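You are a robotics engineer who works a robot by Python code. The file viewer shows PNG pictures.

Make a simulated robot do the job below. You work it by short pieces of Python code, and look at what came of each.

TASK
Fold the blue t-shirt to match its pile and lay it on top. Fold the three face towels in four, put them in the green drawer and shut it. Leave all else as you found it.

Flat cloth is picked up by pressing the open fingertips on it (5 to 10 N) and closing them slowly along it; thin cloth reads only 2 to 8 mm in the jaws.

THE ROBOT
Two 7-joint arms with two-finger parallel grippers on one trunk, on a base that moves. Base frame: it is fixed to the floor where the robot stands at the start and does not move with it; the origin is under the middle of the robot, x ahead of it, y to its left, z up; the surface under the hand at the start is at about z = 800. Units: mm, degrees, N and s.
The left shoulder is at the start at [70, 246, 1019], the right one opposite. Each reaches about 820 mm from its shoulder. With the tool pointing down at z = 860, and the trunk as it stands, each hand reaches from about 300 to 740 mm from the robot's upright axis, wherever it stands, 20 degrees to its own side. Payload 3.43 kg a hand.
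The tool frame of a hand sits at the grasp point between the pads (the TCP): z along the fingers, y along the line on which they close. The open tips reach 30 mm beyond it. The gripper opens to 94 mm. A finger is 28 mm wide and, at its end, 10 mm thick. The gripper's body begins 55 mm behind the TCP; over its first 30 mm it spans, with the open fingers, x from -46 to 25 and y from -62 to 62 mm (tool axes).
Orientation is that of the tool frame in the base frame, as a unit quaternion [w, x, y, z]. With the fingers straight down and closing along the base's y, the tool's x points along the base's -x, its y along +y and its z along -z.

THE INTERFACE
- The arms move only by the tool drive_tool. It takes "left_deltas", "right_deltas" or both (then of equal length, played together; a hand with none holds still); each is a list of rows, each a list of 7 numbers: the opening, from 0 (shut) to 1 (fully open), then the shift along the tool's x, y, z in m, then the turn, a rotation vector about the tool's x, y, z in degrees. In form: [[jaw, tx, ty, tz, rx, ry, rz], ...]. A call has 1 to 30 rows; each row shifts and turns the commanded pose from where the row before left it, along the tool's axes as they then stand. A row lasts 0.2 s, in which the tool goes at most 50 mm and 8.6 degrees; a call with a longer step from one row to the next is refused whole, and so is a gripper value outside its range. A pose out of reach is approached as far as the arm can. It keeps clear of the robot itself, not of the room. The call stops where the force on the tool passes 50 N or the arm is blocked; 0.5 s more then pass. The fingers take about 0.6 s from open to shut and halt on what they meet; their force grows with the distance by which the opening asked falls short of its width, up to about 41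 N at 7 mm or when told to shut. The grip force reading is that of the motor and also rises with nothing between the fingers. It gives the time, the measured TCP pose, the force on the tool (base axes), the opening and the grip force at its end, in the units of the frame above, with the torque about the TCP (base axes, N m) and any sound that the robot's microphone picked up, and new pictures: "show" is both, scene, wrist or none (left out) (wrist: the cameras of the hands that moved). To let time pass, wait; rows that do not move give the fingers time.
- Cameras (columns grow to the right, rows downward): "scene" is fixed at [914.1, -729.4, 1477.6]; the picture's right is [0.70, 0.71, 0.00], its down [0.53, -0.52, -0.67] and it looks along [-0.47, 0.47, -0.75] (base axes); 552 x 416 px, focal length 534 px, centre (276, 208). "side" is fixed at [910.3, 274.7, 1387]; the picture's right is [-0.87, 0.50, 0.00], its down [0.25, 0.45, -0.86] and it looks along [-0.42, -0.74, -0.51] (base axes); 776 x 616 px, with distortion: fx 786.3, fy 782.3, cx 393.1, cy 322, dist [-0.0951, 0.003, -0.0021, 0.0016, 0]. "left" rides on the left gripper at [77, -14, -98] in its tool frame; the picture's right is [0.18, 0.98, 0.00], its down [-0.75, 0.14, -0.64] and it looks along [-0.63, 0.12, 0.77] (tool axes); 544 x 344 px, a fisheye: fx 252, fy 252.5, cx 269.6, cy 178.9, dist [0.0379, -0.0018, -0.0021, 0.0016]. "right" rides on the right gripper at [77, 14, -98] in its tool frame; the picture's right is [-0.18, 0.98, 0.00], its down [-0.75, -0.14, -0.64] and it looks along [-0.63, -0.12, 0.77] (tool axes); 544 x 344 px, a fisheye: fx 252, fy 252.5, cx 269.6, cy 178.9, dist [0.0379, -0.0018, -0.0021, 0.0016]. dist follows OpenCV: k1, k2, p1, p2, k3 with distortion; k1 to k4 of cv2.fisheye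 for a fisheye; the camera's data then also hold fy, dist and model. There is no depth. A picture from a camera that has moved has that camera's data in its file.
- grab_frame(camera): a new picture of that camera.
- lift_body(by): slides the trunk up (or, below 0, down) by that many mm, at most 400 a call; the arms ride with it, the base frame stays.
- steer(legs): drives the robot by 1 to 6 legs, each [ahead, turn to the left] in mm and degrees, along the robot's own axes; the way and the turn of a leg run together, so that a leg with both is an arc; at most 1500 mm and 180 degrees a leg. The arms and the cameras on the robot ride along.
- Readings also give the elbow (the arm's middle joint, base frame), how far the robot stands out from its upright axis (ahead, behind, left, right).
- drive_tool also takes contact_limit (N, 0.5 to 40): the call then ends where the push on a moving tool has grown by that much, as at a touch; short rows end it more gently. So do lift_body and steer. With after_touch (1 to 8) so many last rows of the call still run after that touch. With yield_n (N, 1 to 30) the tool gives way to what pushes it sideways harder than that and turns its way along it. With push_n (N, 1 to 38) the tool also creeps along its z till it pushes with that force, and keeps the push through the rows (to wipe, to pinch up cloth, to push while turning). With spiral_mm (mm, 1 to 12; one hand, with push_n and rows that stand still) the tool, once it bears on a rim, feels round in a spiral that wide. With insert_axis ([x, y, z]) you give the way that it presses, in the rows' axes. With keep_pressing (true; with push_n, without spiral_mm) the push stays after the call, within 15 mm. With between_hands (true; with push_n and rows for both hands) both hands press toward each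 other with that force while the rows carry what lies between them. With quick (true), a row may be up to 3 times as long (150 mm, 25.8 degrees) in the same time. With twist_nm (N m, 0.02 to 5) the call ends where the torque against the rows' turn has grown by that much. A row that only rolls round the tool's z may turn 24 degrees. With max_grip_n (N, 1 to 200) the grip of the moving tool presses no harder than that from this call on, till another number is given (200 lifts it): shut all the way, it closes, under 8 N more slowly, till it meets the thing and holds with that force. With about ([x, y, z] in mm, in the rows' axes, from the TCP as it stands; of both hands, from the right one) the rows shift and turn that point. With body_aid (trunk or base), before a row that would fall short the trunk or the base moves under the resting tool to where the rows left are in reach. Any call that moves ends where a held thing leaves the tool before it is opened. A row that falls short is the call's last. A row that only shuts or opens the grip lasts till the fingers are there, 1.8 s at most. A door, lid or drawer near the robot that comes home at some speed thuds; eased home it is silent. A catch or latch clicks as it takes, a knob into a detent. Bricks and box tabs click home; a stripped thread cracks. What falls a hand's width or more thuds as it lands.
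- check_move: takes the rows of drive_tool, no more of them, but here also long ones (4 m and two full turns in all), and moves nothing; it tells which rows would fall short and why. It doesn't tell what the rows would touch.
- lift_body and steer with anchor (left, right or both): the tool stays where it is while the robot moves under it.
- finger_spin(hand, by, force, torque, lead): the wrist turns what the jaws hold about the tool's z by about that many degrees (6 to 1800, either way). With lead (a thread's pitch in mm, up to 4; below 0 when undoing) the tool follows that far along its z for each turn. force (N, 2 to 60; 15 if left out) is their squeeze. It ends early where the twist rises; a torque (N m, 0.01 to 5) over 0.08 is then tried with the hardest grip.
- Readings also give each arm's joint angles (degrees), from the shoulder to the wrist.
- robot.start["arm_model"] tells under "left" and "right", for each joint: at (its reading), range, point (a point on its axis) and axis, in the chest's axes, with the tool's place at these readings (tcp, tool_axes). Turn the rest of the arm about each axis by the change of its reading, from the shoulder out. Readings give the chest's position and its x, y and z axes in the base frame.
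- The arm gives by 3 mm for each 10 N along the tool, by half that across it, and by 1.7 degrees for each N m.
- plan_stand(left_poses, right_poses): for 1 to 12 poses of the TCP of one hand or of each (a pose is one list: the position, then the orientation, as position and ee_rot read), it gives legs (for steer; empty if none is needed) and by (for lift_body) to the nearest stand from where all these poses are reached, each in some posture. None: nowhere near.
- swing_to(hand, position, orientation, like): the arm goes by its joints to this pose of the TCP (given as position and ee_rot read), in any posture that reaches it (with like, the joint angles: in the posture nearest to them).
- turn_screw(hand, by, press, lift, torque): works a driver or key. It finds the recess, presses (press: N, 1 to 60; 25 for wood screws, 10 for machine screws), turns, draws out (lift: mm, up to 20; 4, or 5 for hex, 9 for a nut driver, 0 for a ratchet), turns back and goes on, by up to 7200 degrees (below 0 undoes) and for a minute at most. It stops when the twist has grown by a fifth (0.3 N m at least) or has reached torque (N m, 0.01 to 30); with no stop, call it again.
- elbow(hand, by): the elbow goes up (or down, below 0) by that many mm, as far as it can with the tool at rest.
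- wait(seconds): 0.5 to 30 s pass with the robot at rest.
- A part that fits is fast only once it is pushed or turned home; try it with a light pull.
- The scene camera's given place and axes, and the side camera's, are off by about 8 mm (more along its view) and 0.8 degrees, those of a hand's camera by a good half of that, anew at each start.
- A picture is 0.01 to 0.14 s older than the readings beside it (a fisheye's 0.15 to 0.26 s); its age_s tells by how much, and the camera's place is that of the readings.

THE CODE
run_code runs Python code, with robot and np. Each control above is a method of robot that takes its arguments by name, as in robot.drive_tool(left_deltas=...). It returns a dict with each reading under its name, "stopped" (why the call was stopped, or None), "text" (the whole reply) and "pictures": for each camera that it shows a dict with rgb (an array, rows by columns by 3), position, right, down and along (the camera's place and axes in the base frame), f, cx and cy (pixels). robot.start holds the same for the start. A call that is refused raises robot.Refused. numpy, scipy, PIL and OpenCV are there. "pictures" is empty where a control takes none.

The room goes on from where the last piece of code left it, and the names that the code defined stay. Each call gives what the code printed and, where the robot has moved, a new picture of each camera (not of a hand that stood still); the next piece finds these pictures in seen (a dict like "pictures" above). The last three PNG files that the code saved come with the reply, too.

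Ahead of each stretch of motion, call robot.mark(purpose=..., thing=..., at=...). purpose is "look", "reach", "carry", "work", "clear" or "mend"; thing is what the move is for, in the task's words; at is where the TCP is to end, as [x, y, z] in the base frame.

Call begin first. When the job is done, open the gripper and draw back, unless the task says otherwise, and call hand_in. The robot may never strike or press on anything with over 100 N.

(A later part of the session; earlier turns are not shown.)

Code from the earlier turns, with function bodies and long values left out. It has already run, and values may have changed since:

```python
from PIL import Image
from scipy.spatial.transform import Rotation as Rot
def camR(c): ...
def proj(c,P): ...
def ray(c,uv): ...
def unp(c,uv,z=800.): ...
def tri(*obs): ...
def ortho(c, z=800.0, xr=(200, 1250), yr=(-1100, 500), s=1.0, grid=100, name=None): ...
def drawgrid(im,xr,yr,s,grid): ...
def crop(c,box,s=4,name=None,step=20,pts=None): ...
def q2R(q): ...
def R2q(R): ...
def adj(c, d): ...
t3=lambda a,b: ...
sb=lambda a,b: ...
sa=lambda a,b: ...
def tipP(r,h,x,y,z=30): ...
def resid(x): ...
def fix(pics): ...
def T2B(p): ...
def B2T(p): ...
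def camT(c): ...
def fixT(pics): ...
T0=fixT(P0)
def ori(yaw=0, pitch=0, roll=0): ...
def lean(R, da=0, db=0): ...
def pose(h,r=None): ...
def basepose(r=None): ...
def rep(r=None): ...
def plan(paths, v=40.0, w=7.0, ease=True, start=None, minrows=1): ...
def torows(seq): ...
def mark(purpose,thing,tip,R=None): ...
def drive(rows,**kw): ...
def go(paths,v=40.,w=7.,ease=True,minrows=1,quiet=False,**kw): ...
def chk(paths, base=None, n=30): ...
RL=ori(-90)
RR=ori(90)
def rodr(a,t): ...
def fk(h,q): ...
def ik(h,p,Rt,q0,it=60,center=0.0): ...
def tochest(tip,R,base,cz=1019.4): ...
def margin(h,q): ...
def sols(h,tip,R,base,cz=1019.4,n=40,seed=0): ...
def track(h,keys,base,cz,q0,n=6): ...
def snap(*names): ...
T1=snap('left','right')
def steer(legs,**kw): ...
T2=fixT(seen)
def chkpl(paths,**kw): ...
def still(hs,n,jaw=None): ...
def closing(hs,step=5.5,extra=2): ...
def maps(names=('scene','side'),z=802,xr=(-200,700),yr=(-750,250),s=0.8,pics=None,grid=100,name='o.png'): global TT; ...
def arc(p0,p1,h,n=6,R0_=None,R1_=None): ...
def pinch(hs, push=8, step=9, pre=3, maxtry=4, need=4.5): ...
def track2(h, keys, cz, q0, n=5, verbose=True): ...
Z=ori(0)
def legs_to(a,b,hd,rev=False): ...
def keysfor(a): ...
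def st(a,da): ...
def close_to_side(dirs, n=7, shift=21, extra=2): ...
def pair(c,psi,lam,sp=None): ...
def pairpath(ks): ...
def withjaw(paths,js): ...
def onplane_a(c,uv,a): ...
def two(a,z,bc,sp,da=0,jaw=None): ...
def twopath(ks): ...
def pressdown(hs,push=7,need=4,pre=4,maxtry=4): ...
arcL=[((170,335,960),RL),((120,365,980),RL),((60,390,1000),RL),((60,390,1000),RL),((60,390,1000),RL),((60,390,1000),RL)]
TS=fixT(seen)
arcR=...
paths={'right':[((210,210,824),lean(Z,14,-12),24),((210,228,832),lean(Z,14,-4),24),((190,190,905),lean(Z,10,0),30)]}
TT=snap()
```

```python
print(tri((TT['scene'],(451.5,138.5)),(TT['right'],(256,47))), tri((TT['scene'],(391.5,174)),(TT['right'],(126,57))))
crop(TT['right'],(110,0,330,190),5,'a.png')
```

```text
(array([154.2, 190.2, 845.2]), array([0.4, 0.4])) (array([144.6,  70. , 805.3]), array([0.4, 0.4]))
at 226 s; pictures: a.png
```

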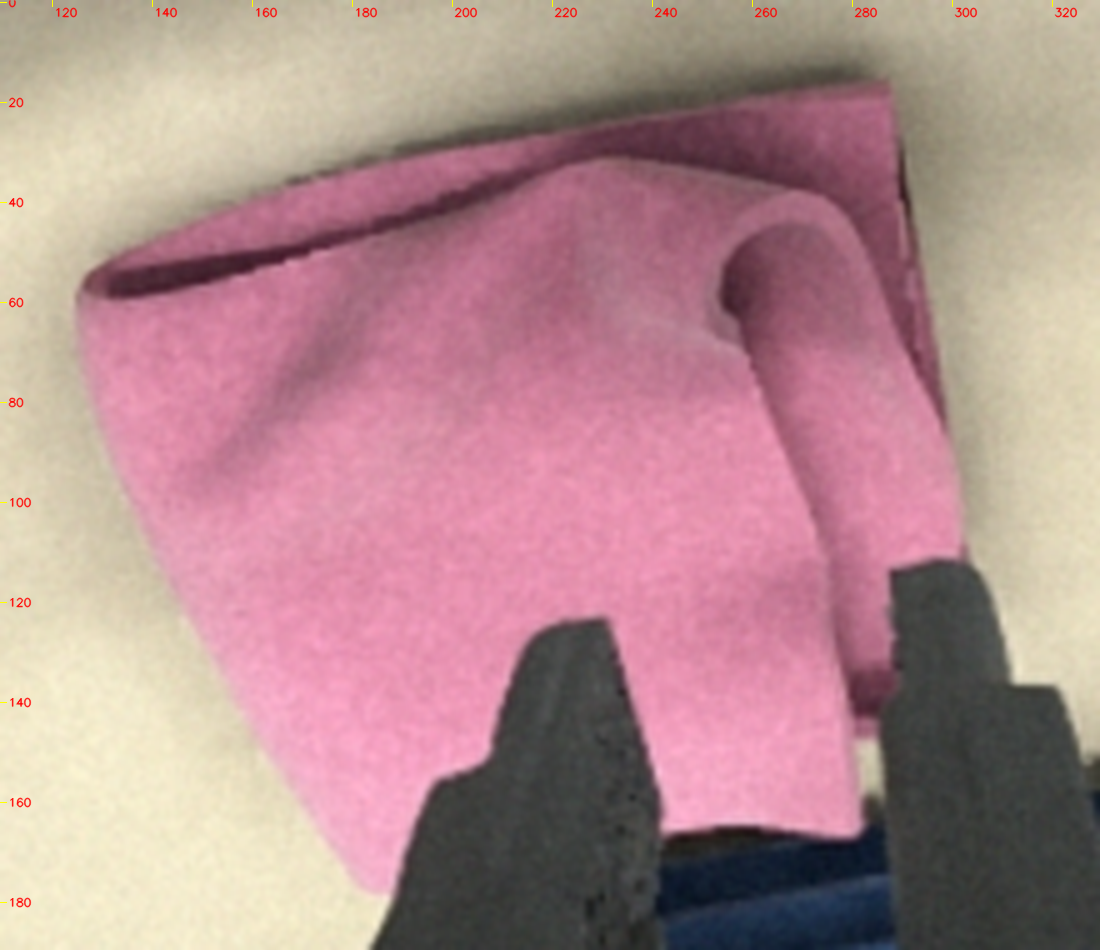

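```python
mark('work','pink face towel',(158,198,812))
r=go({'right':[((162,165,870),lean(Z,5,0),0),((158,172,845),lean(Z,3,0),0),((157,188,826),Z,0),((157,196,811),Z,0)]},v=20,quiet=True)
mark('clear','pink face towel',(150,-20,960))
r=go({'right':[((157,198,850),Z,6),((150,120,920),ori(15),20),((140,-20,960),ori(45),38)],'left':[((70,385,1000),RL),((100,350,985),ori(-80),34),((130,300,970),ori(-70),38)]},v=40)
TT=snap('scene'); crop(TT['scene'],(370,120,520,250),6,'c.png')
Image.fromarray(np.hstack([crop(T2['right'],(222,105,352,235),6),crop(T1['right'],(40,60,150,220),4.875)])).save('a.png')
Image.fromarray(np.hstack([crop(T0['right'],(0,90,130,265),5),crop(T2['left'],(5,0,115,175),5)])).save('b.png')
```

```text
t 230.8 stopped None base [-296.1   33.5   11.4] chest z 1168.7
  left tip [130.  299.6 969.9] z [-0.01 -0.   -1.  ] yaw -70.4 w 36.2 gf 0.0 F [-0.6  0.2 -0.2] elb [-118.  514. 1260.] q [118, 46, 61, 110, -47, -92, 2]
  right tip [140.1 -20.9 958. ] z [-0.  0. -1.] yaw 45.1 w 38.9 gf 0.1 F [1.  2.4 0.6] elb [  67. -347. 1141.] q [81, 48, 101, 120, -53, -119, 78]
   ["left joints allow a turn about the tool's z of: [220.0, -240.0]", "right joints allow a turn about the tool's z of: [190.0, -270.0]"]
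  rows 10 err {'right': array([ 0.1, -0.9, -2. ]), 'left': array([-0. , -0.4, -0.1])}
at 231 s; pictures: scene, right, left, side, c.png, a.png, b.png
```

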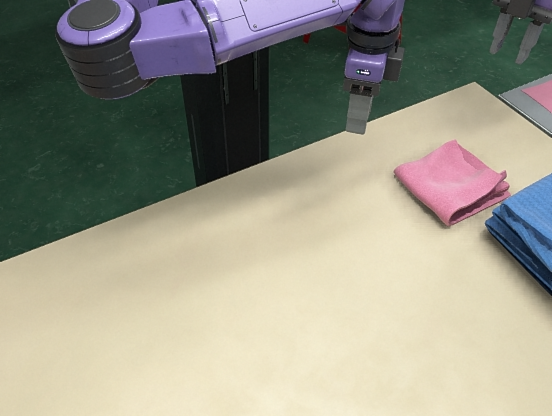

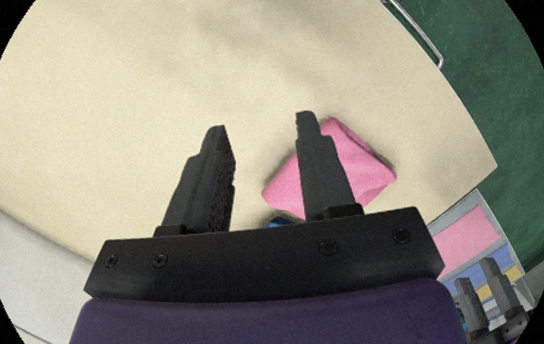

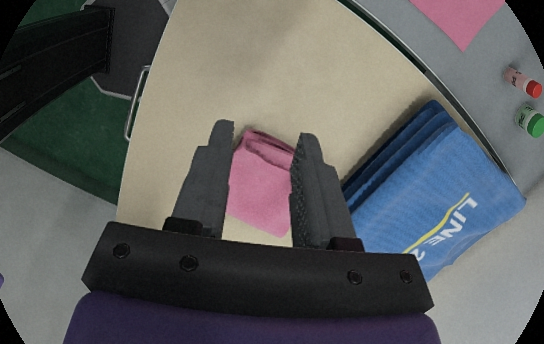

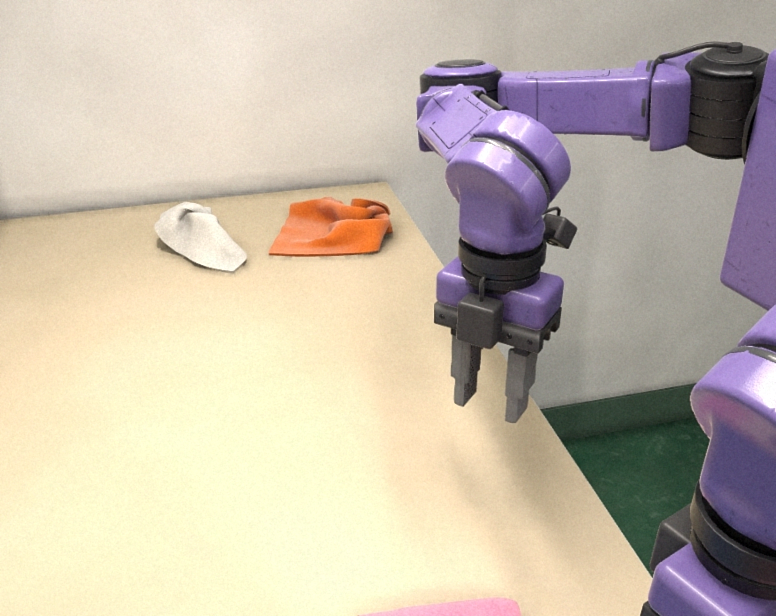

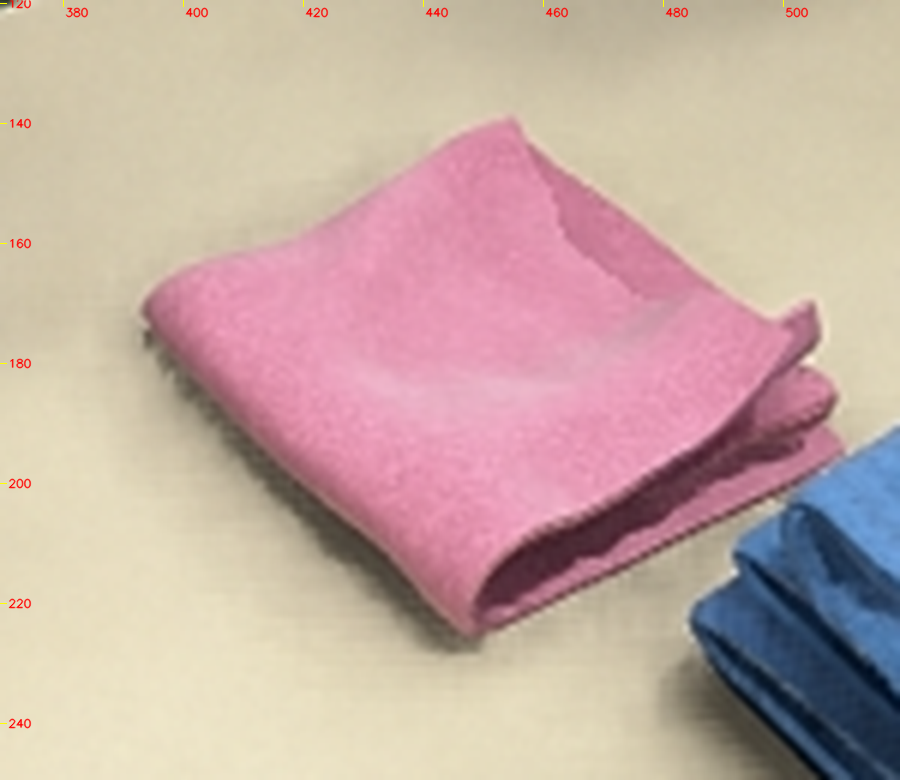

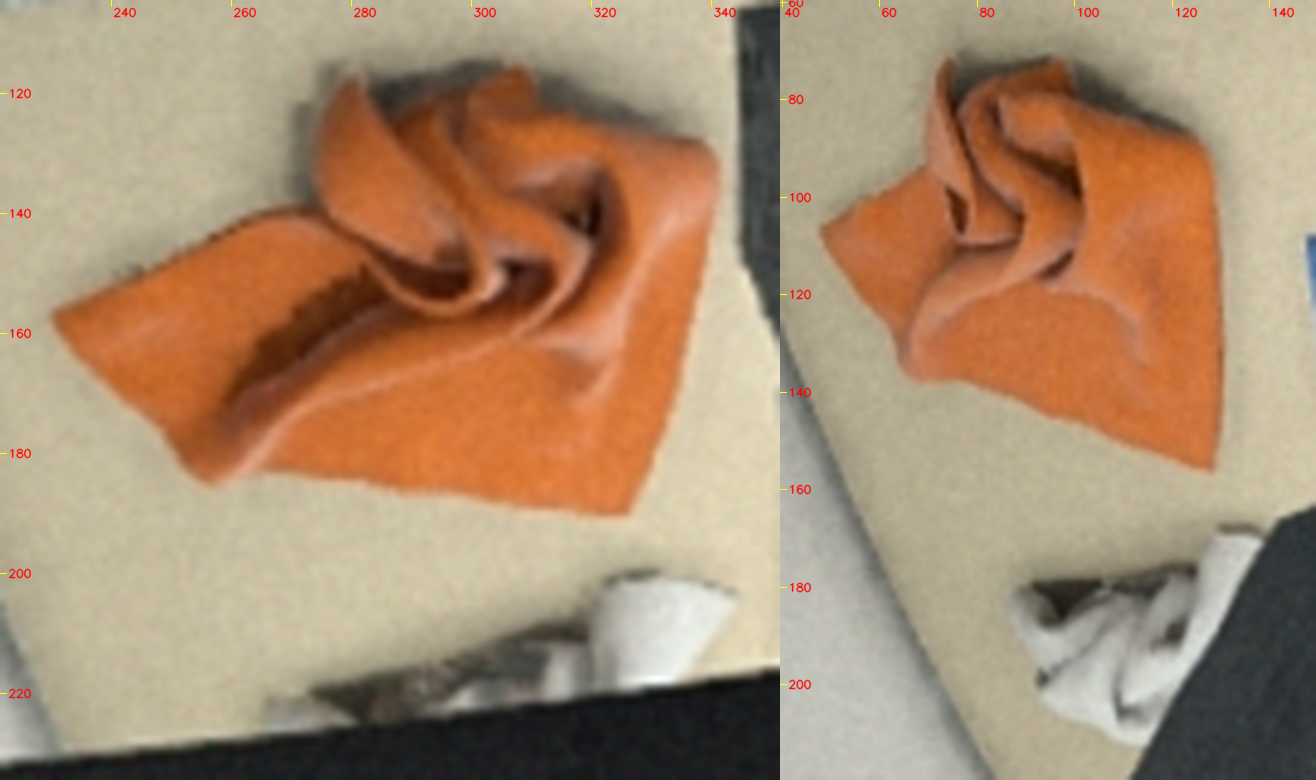

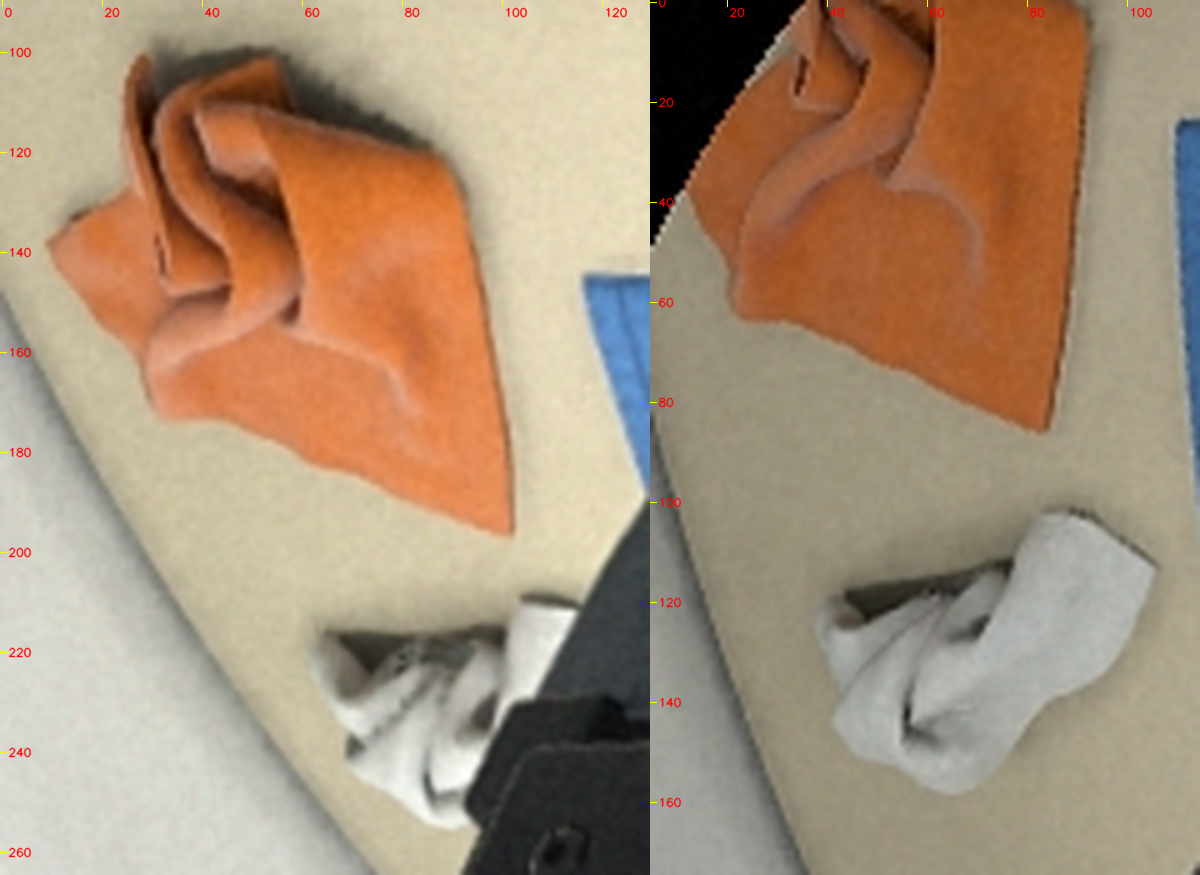

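```python
print('C',tri((T2['right'],(326,190)),(T0['right'],(102,196.5)),(T2['left'],(83.5,86)),(T0['side'],sa(696,418))))
print('D',tri((T2['right'],(230,157.5)),(T0['right'],(9,138)),(T1['right'],(48,106.5))))
ims=[ortho(c,z=805,xr=(20,520),yr=(-1010,-630),s=1.9,grid=50) for c in (T2['right'],T2['left'])]
Image.fromarray(np.hstack(ims)).save('o.png')
mark('reach','orange face towel',(250,-735,806))
L=legs_to(-200,-392,-50); print(L); r=steer(L)
```

```text
C (array([ 272.6, -712.1,  801.6]), array([0.6, 2.1, 1.9, 0.6]))
D (array([ 125.3, -932.8,  802.1]), array([0.6, 0.7, 0.1]))
[[0, np.float64(-88.62359723649058)], [np.float64(436.16952803133677), 0], [0, np.float64(27.273597236490588)]]
t 238.8 stopped None base [-192.  -395.1  -49.2] chest z 1168.7
  left tip [ 250.4 -630.6  970.1] z [-0.    0.01 -1.  ] yaw -130.7 w 36.2 gf 0.0 F [-0.2 -0.4 -0.7] elb [ 314. -308. 1261.] q [119, 46, 60, 110, -47, -91, 2]
  right tip [ -22.8 -798.9  958. ] z [-0.  0. -1.] yaw -15.1 w 38.9 gf 0.1 F [2.1 0.6 0.7] elb [-342. -897. 1142.] q [81, 48, 101, 120, -53, -119, 78]
at 239 s; pictures: scene, right, left, side, o.png
```

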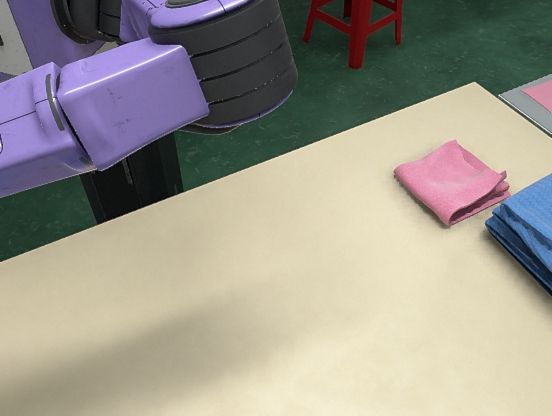

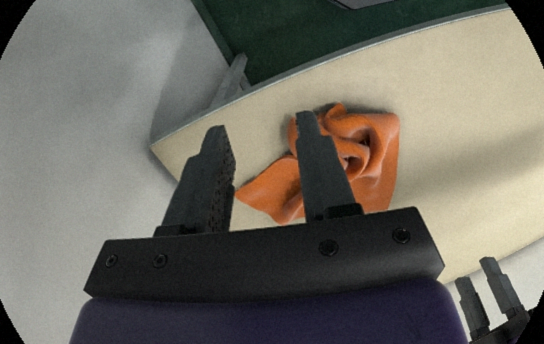

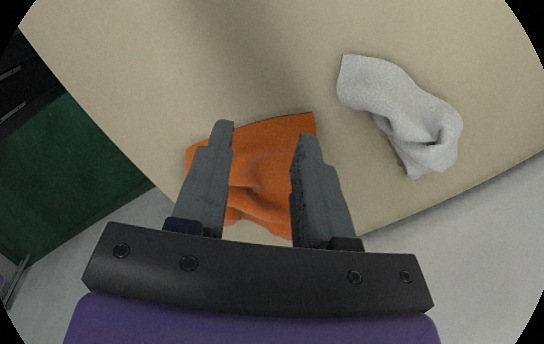

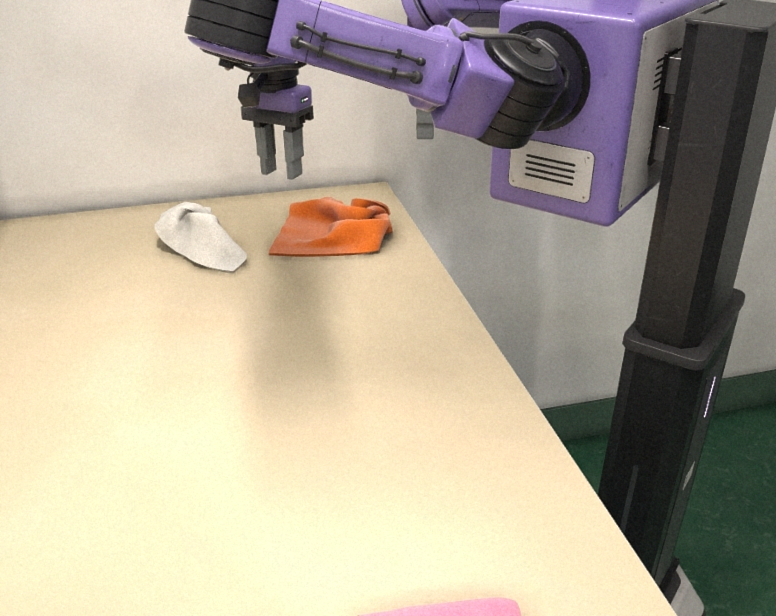

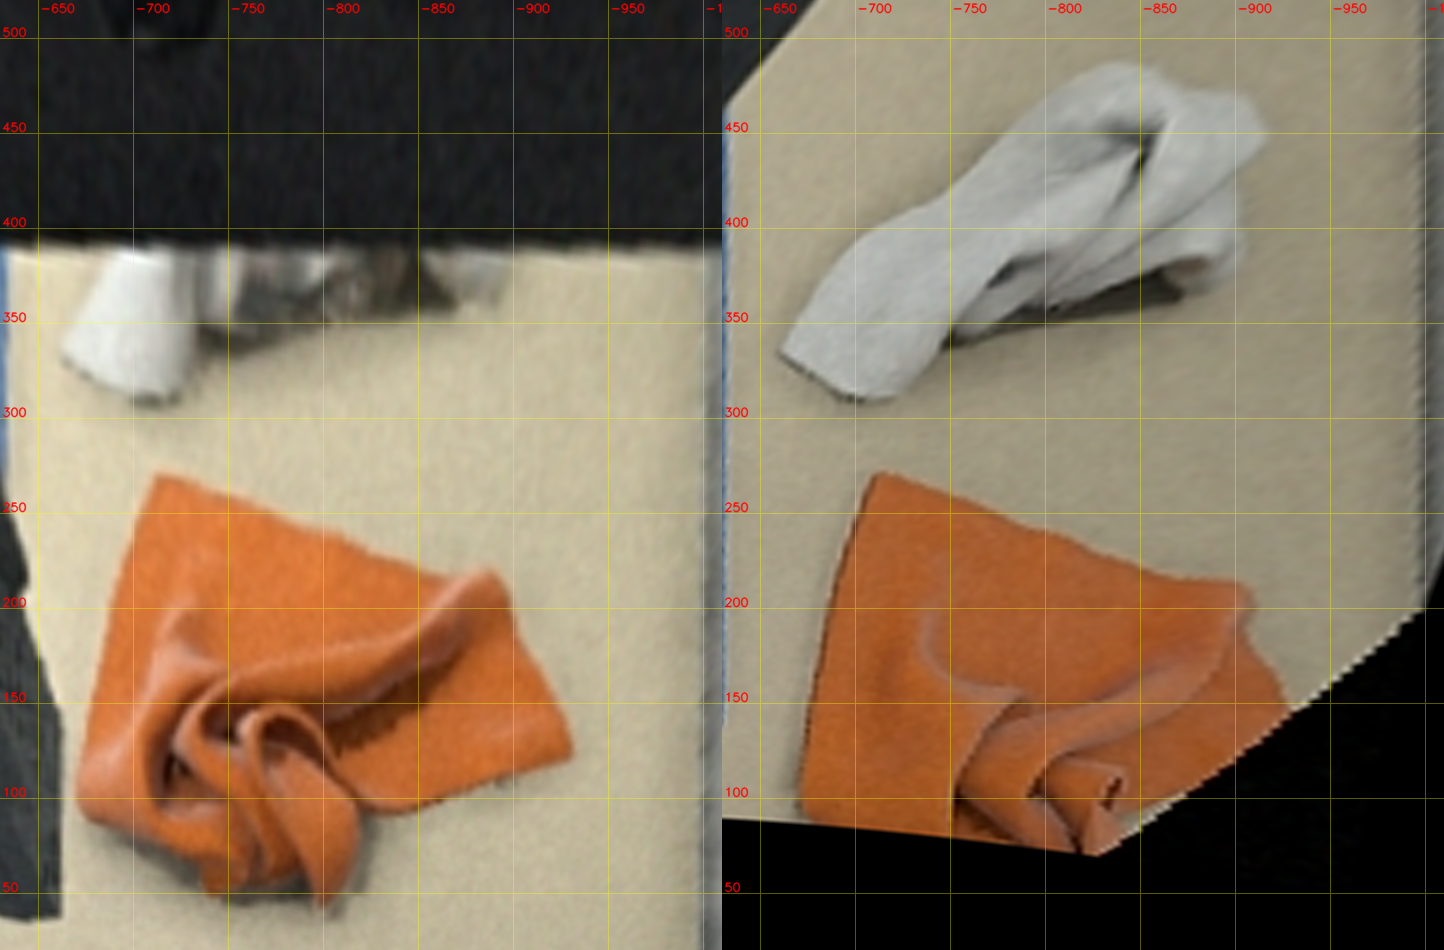

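```python
def u(d): return np.array([np.cos(np.radians(d)),np.sin(np.radians(d)),0])
def edge_grasp_pose(corner,along,inward,span=27,out=6,off=22,tilt=3,z=805):
    c=np.array([corner[0],corner[1],z])+u(inward)*(span-out)/2+u(along)*off
    side=np.sign(np.cross(u(along),u(inward))[2])   # +1: inward is to the hand's left
    return c,ori(along,0,side*tilt),span+out
cC,RC,jC=edge_grasp_pose((272,-712),-110,160)
paths={'left':[(cC+[0,25,75],RC,jC),(cC+[0,0,25],RC,jC),(cC,RC,jC)]}
chkpl(paths); r=go(paths,v=32)
mark('work','orange face towel',cC+u(160)*13)
r=pressdown(['left'])
r=drive(close_to_side({'left':u(160)},n=5,shift=14,extra=1),push_n=7); rep()
```

```text
7 every row is in reach
t 241.0 stopped None base [-192.1 -395.   -49.2] chest z 1169.0
  left tip [ 254.1 -729.1  805.6] z [-0.05  0.02 -1.  ] yaw -110.0 w 33.1 gf 0.0 F [-0.6 -0.2 -0.1] elb [ 288. -435. 1178.] q [95, 23, 58, 78, -54, -73, 9]
  right tip [ -22.8 -798.7  958.3] z [-0.  0. -1.] yaw -15.1 w 38.9 gf 0.1 F [2.2 0.1 0.5] elb [-342. -897. 1142.] q [81, 48, 101, 120, -53, -119, 78]
   ["left joints allow a turn about the tool's z of: [190.0, -220.0]"]
  rows 8 err {'left': array([-0.5, -0. ,  0.6])}
  press {'left': 7.7} {'left': array([ 254.3, -729.5,  802.2])}
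t 248.1 stopped None base [-192.1 -395.   -49.2] chest z 1169.0
  left tip [ 242.  -724.9  802.8] z [-0.05  0.01 -1.  ] yaw -110.1 w 6.2 gf 4.4 F [ 1.3 -0.4  6.9] elb [ 288. -435. 1182.] q [96, 23, 57, 81, -55, -71, 10]
  right tip [ -23.  -798.3  958.6] z [-0.  0. -1.] yaw -15.1 w 38.9 gf 0.0 F [2.1 0.5 0.5] elb [-342. -897. 1142.] q [81, 48, 101, 120, -53, -119, 78]
   ['left_mean force: [1.22, -0.46, 6.81]', 'right_mean force: [2.35, -0.09, 0.52]', "left joints allow a turn about the tool's z of: [190.0, -210.0]"]
at 248 s; pictures: scene, left, side
```

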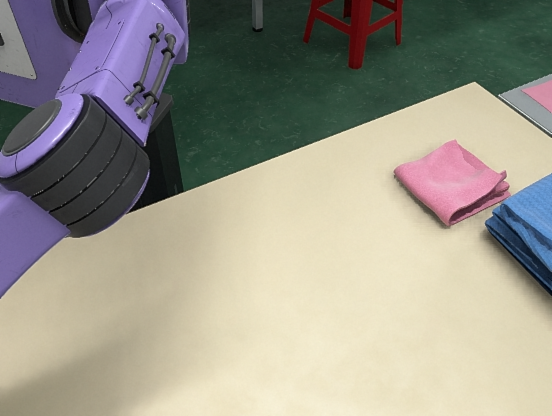

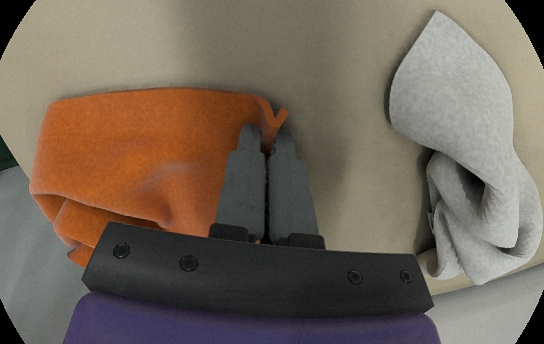

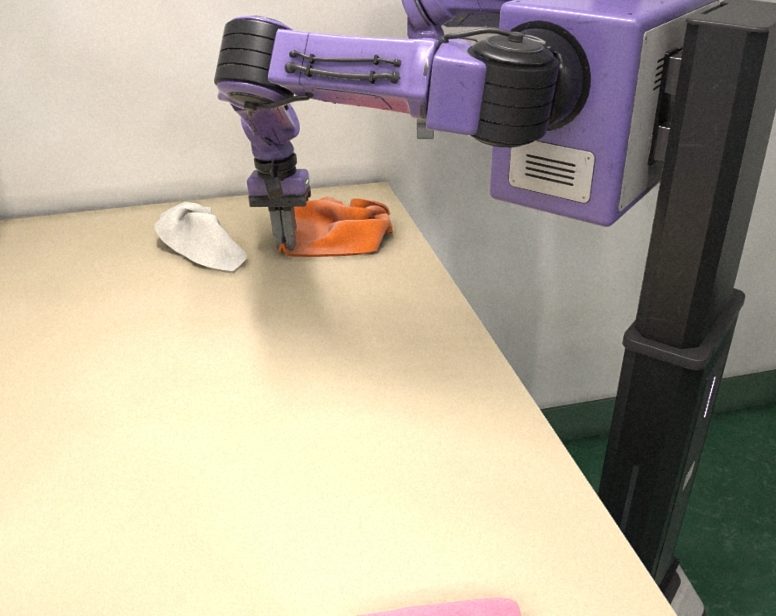

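```python
mark('carry','orange face towel',(255,-615,810))
paths={'left':[((244,-715,810),ori(-110,0,-2)),((255,-615,810),ori(-110))],'right':[((10,-800,945),ori(0),33),((140,-800,890),ori(35),33)]}
chkpl(paths,v=25); r=go(paths,v=25)
maps(('right','side'),z=805,xr=(0,350),yr=(-950,-550),s=1.9,grid=50)
```

```text
10 every row is in reach
t 250.8 stopped None base [-192.1 -395.   -49.2] chest z 1169.2
  left tip [ 253.6 -614.1  806.7] z [-0.  0. -1.] yaw -110.0 w 6.5 gf 4.5 F [-0.3 -0.3 -0.4] elb [ 321. -343. 1211.] q [105, 42, 48, 107, -69, -66, 18]
  right tip [ 140.6 -800.   889.4] z [ 0. -0. -1.] yaw 35.0 w 33.1 gf 0.1 F [3.7 1.  1.9] elb [-192. -844. 1078.] q [70, 15, 106, 81, -70, -120, 18]
   ["left joints allow a turn about the tool's z of: [190.0, -240.0]", "right joints allow a turn about the tool's z of: [160.0, -200.0]"]
  rows 10 err {'left': array([-1.4,  0.9, -3.3]), 'right': array([ 0.6, -0. , -0.6])}
at 251 s; pictures: scene, right, left, side, o.png
```

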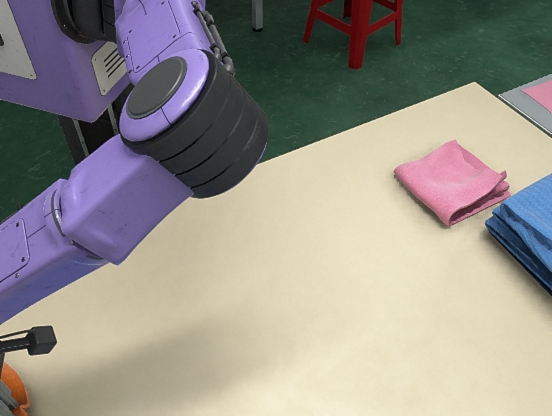

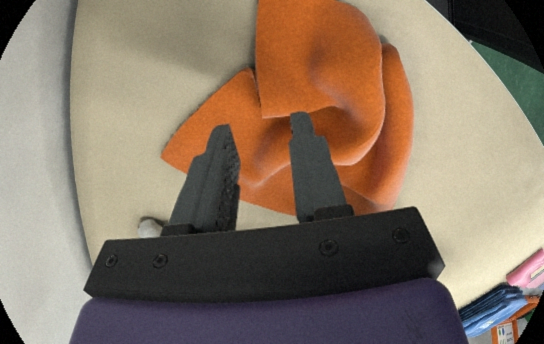

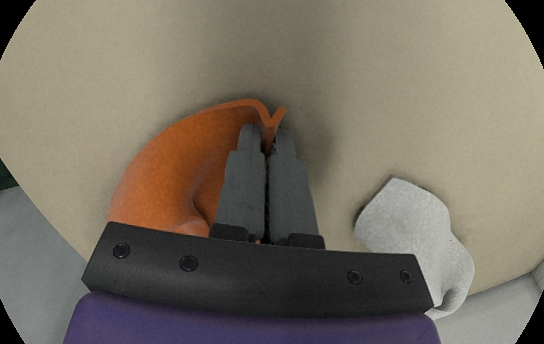

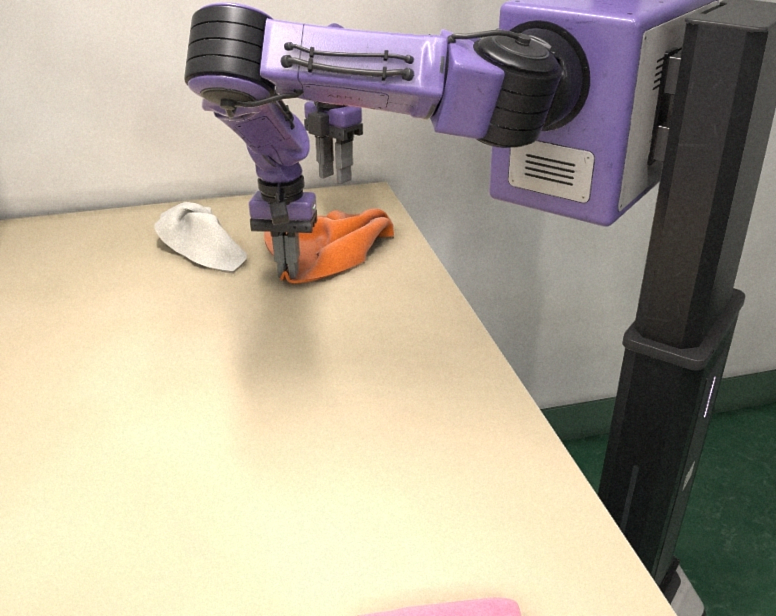

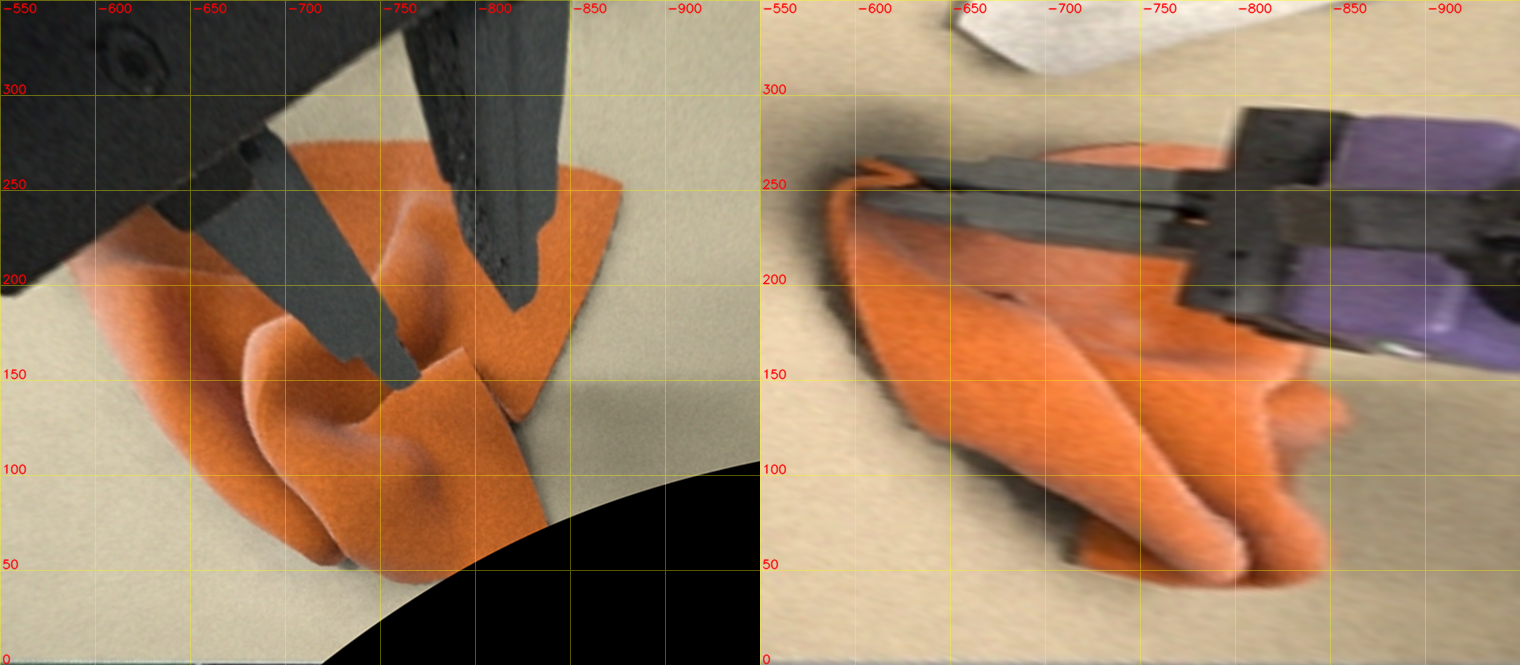

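```python
mark('carry','orange face towel',(195,-505,810))
paths={'left':[((195,-505,811),ori(-100))],'right':[((185,-735,885),ori(68),33)]}
chkpl(paths,v=25); r=go(paths,v=25)
maps(('right',),z=804,xr=(-30,330),yr=(-880,-480),s=2.4,grid=50)
```

```text
7 every row is in reach
t 252.9 stopped None base [-192.1 -395.   -49.2] chest z 1167.7
  left tip [ 195.4 -506.2  810.8] z [ 0.01 -0.01 -1.  ] yaw -100.1 w 6.2 gf 4.2 F [ 0.1 -0.7  0. ] elb [ 324. -258. 1218.] q [115, 57, 36, 134, -86, -67, 42]
  right tip [ 185.2 -735.6  884.9] z [ 0.  0. -1.] yaw 67.8 w 33.1 gf 0.1 F [4.3 0.8 2.2] elb [-142. -802. 1070.] q [68, 2, 107, 73, -74, -122, -10]
   ["left joints allow a turn about the tool's z of: [210.0, -130.0]", "right joints allow a turn about the tool's z of: [190.0, -160.0]"]
  rows 7 err {'left': array([ 0.4, -1.2, -0.2]), 'right': array([ 0.2, -0.6, -0.1])}
at 253 s; pictures: scene, right, left, side, o.png
```

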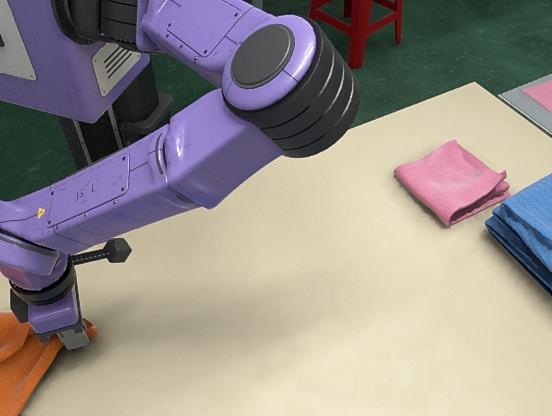

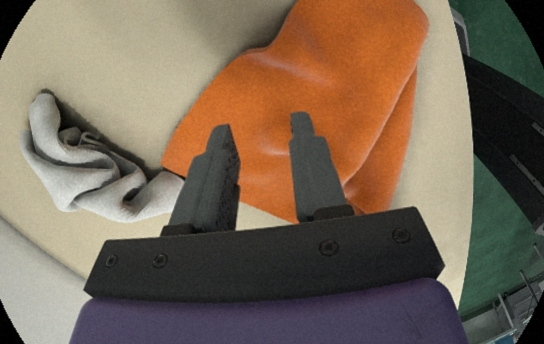

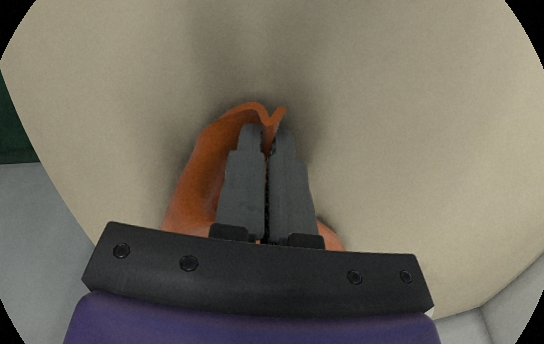

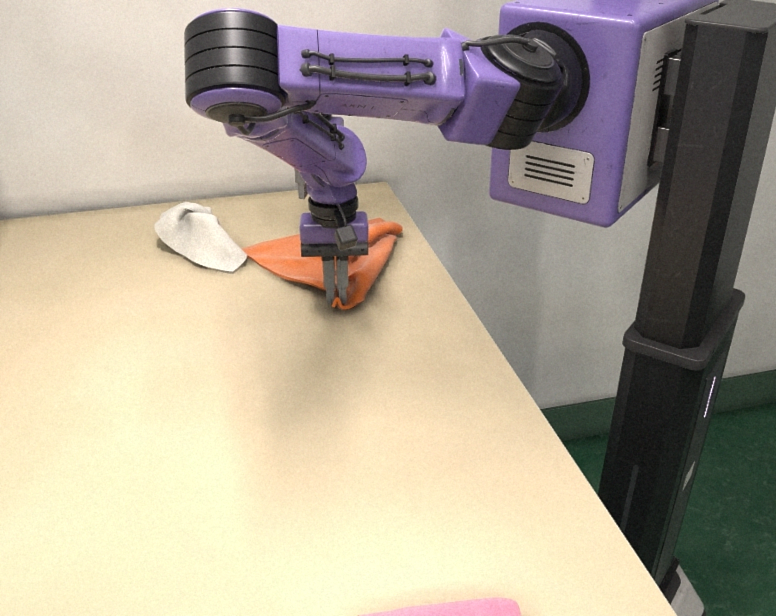

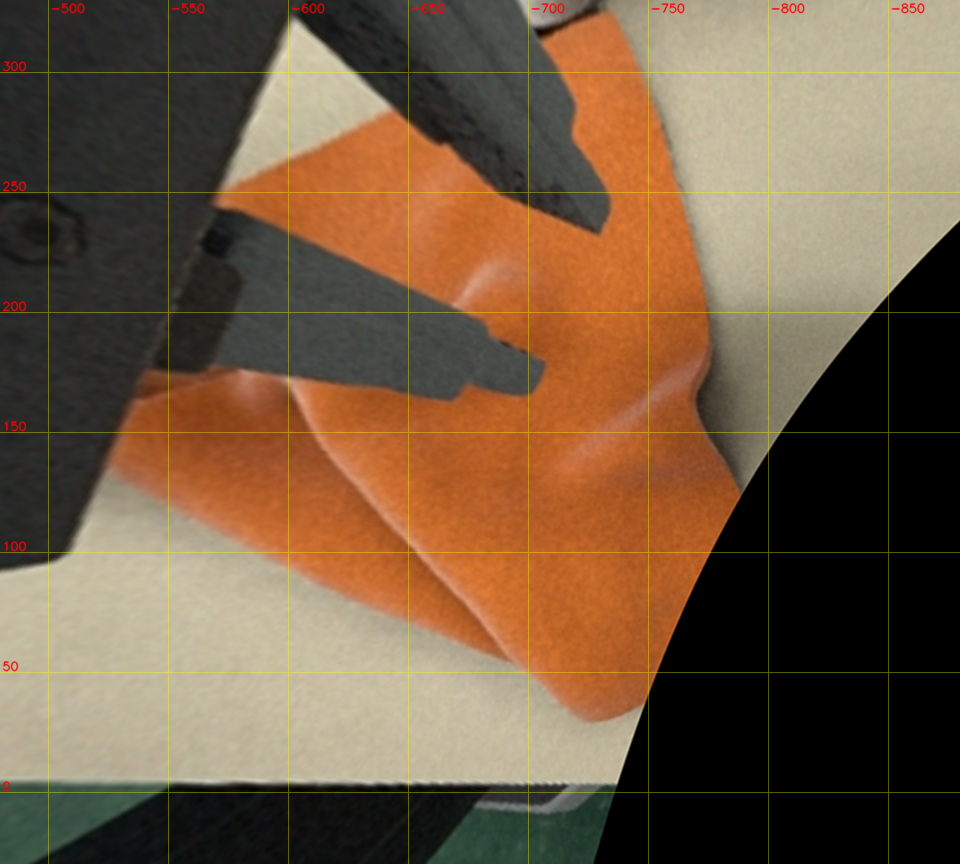

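```python
mark('carry','orange face towel',(207,-340,811))
r=steer([[0,24]])
TT=snap()
maps(('right','side'),z=804,xr=(0,400),yr=(-720,-280),s=1.8,grid=50,pics=TT)
```

```text
t 254.7 stopped None base [-195.8 -392.9  -25. ] chest z 1167.7
  left tip [ 207.1 -337.4  810.3] z [ 0.01  0.   -1.  ] yaw -75.6 w 6.2 gf 4.3 F [-0.3  0.1  0.2] elb [ 224.  -59. 1218.] q [115, 57, 36, 134, -86, -67, 43]
  right tip [ 291.7 -551.5  884.9] z [-0.  0. -1.] yaw 92.1 w 33.1 gf 0.0 F [4.3 2.8 2.3] elb [  21. -746. 1070.] q [69, 2, 107, 73, -74, -122, -10]
at 255 s; pictures: scene, right, left, side, o.png
```

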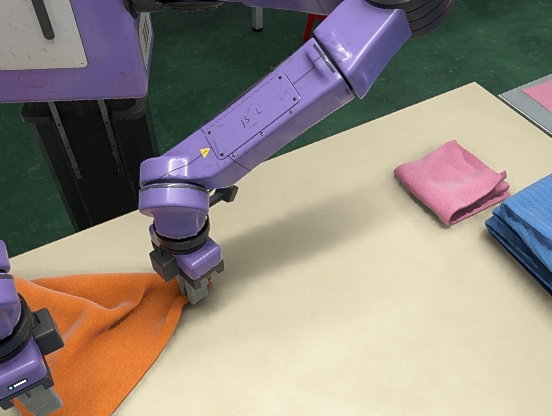

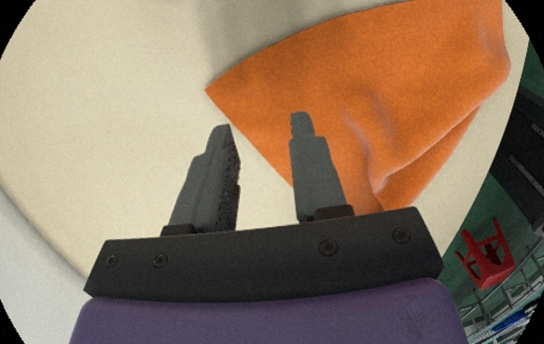

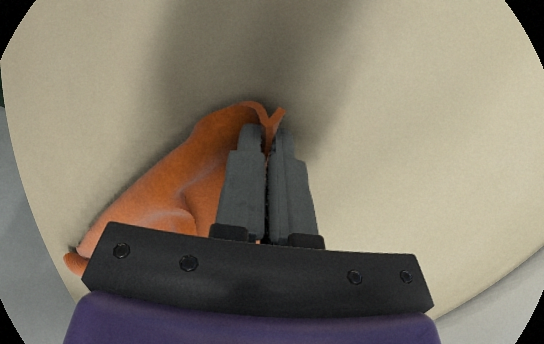

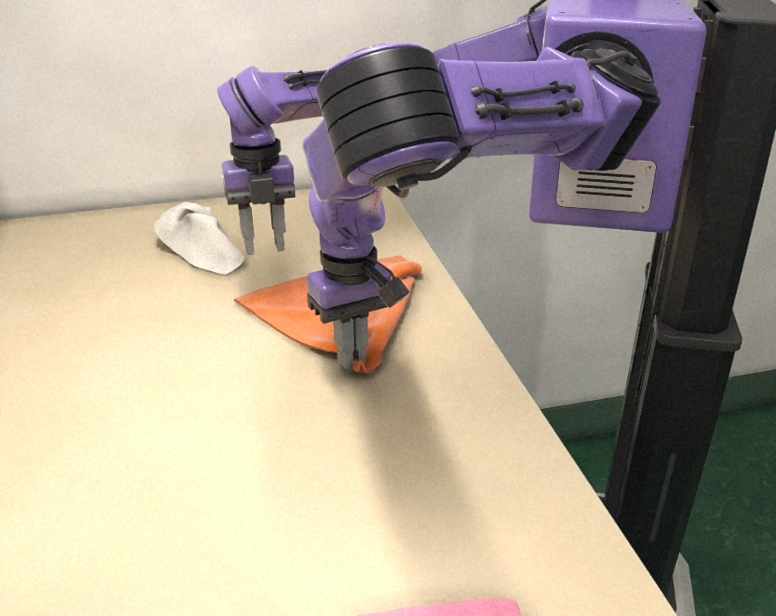

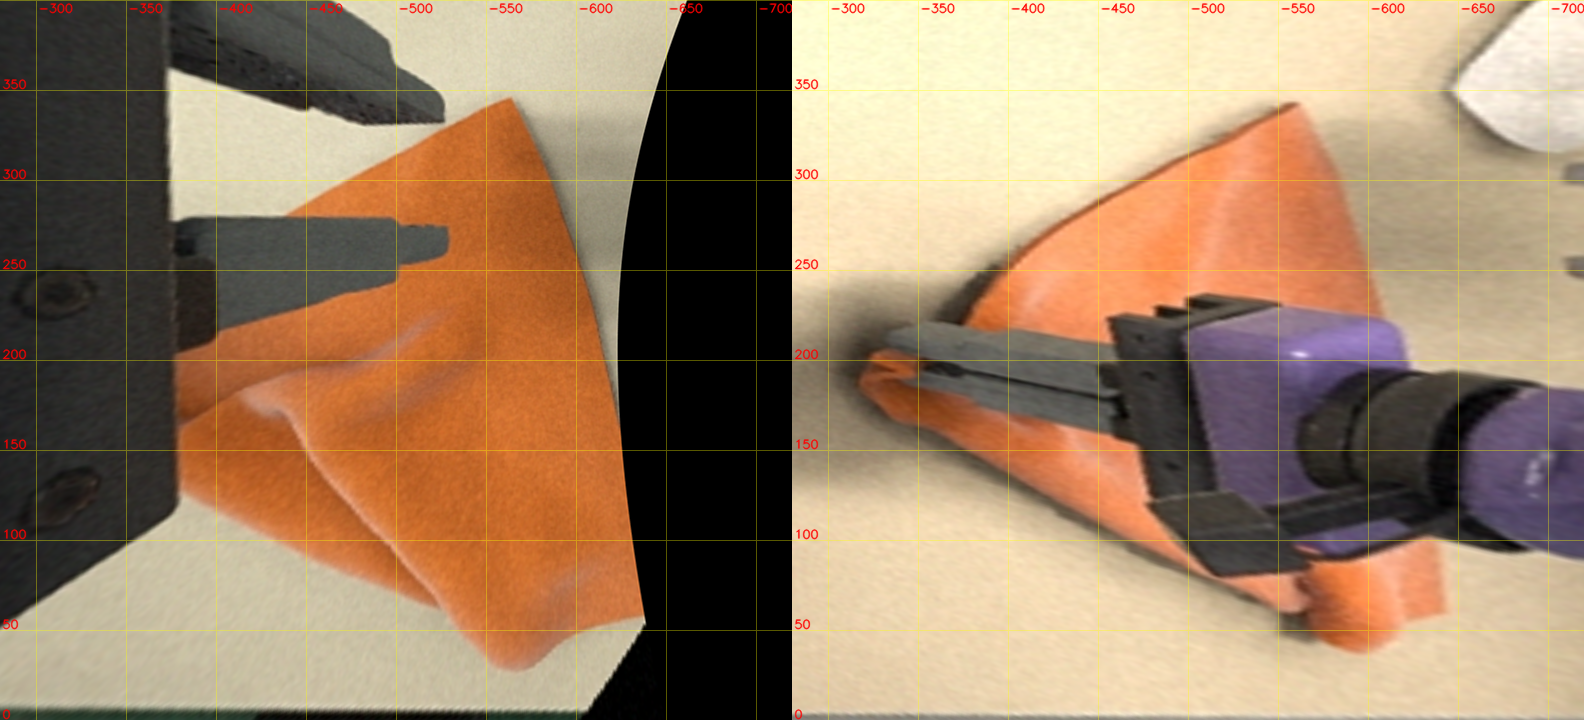

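```python
cD,RD,jD=edge_grasp_pose((345,-564),116,206)
paths={'right':[(cD+[-3,0,25],RD,jD),(cD,RD,jD)]}
pl=plan(paths,v=30); t=robot.check_move(right_deltas=torows(pl['right']))['text']; print(t)
if 'every row' in t:
    mark('reach','orange face towel',cD)
    r=go(paths,v=30)
    mark('work','orange face towel',cD+u(206)*13)
    r=pressdown(['right'],push=8)
    r=drive(close_to_side({'right':u(206)},n=5,shift=14,extra=1),push_n=8); rep()
```

```text
every row is in reach
t 256.5 stopped None base [-195.8 -392.9  -25.2] chest z 1167.9
  left tip [ 207.  -337.4  810.2] z [ 0.01 -0.   -1.  ] yaw -75.6 w 6.2 gf 4.1 F [-0.4 -0.1 -0.4] elb [ 224.  -59. 1218.] q [115, 57, 36, 134, -86, -67, 43]
  right tip [ 325.6 -549.1  805.3] z [-0.05 -0.03 -1.  ] yaw 115.9 w 33.1 gf 0.0 F [4.2 3.1 2.9] elb [  31. -681. 1057.] q [65, -10, 107, 46, -87, -110, -52]
   ["right joints allow a turn about the tool's z of: [220.0, -120.0]"]
  rows 6 err {'right': array([-0.3, -0.3,  0.3])}
  press {'right': 3.8} {'right': array([ 325.9, -549. ,  802.2])}
  press {'right': 6.0} {'right': array([ 325.7, -549. ,  801.8])}
t 264.9 stopped None base [-195.8 -392.9  -25.2] chest z 1167.9
  left tip [ 206.8 -337.3  810.3] z [ 0.01 -0.   -1.  ] yaw -75.6 w 6.2 gf 3.9 F [-0.1  0.2  0.4] elb [ 224.  -59. 1218.] q [115, 57, 36, 134, -86, -67, 43]
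  right tip [ 313.  -553.9  802.7] z [-0.05 -0.03 -1.  ] yaw 116.1 w 5.3 gf 10.2 F [5.5 2.9 7.3] elb [  25. -701. 1050.] q [64, -6, 105, 53, -85, -111, -49]
   ['left_mean force: [-0.3, 0.1, 0.24]', 'right_mean force: [5.91, 1.07, 7.55]', "right joints allow a turn about the tool's z of: [220.0, -120.0]"]
at 265 s; pictures: scene, right, side
```

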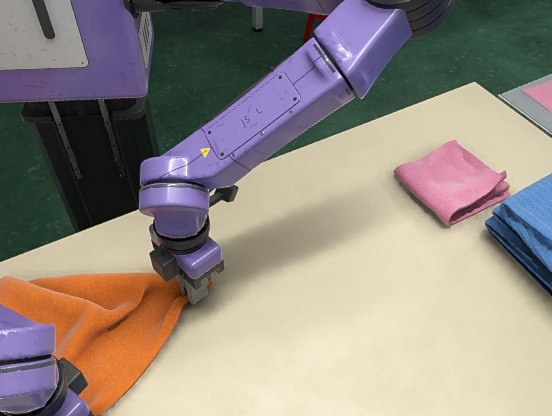

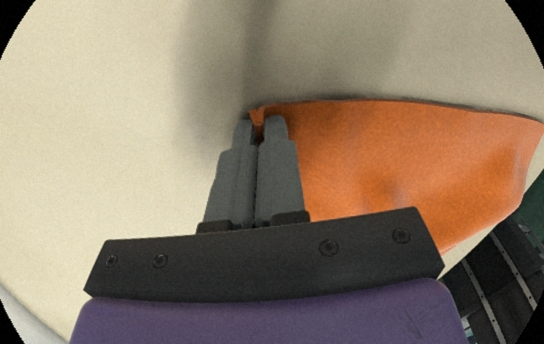

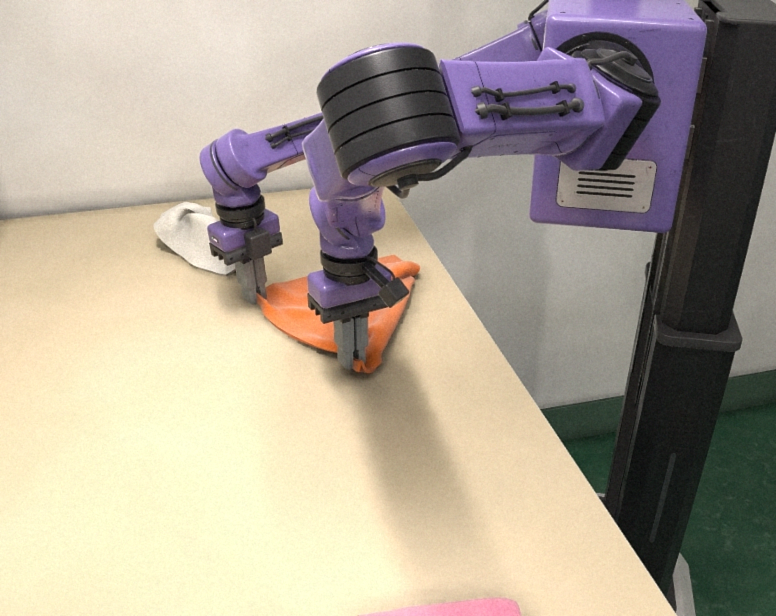

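```python
def twoG(c,psi,sp,da=0,jaw=None):
    # c: midpoint; psi: turn of the pair from the table-square pose
    Rz=Rot.from_euler('z',psi,degrees=True).as_matrix(); d=Rz@np.array([0,sp/2,0]); c=np.array(c,float)
    return {'left':(c+d,Rz@lean(RL,da),jaw),'right':(c-d,Rz@lean(RR,da),jaw)}
def twoGpath(ks):
    P=[twoG(*k) for k in ks]; return {h:[p[h] for p in P] for h in('left','right')}
ks=[((258,-448,880),22,242),((255,-470,1020),0,246),((258,-495,1135),-20,248)]
chkpl(twoGpath(ks),v=35)
mark('carry','orange face towel',(300,-100,1135))
r=go(twoGpath(ks),v=35,quiet=True)
r=steer([[0,36]])
```

```text
12 every row is in reach
t 270.3 stopped None base [-192.3 -390.3   11.2] chest z 1167.2
  left tip [ 197.8  -91.6 1134.8] z [-0. -0. -1.] yaw -74.2 w 4.1 gf 41.5 F [ 0.2 -0.4 -0.7] elb [ -83.   90. 1325.] q [145, 50, 57, 108, -19, -113, 0]
  right tip [ 267.4 -331.  1131.9] z [ 0.    0.01 -1.  ] yaw 106.0 w 5.3 gf 9.7 F [1.1 5.2 1.5] elb [ 199. -646. 1254.] q [107, 21, 100, 89, -25, -133, 26]
at 270 s; pictures: scene, right, left, side
```

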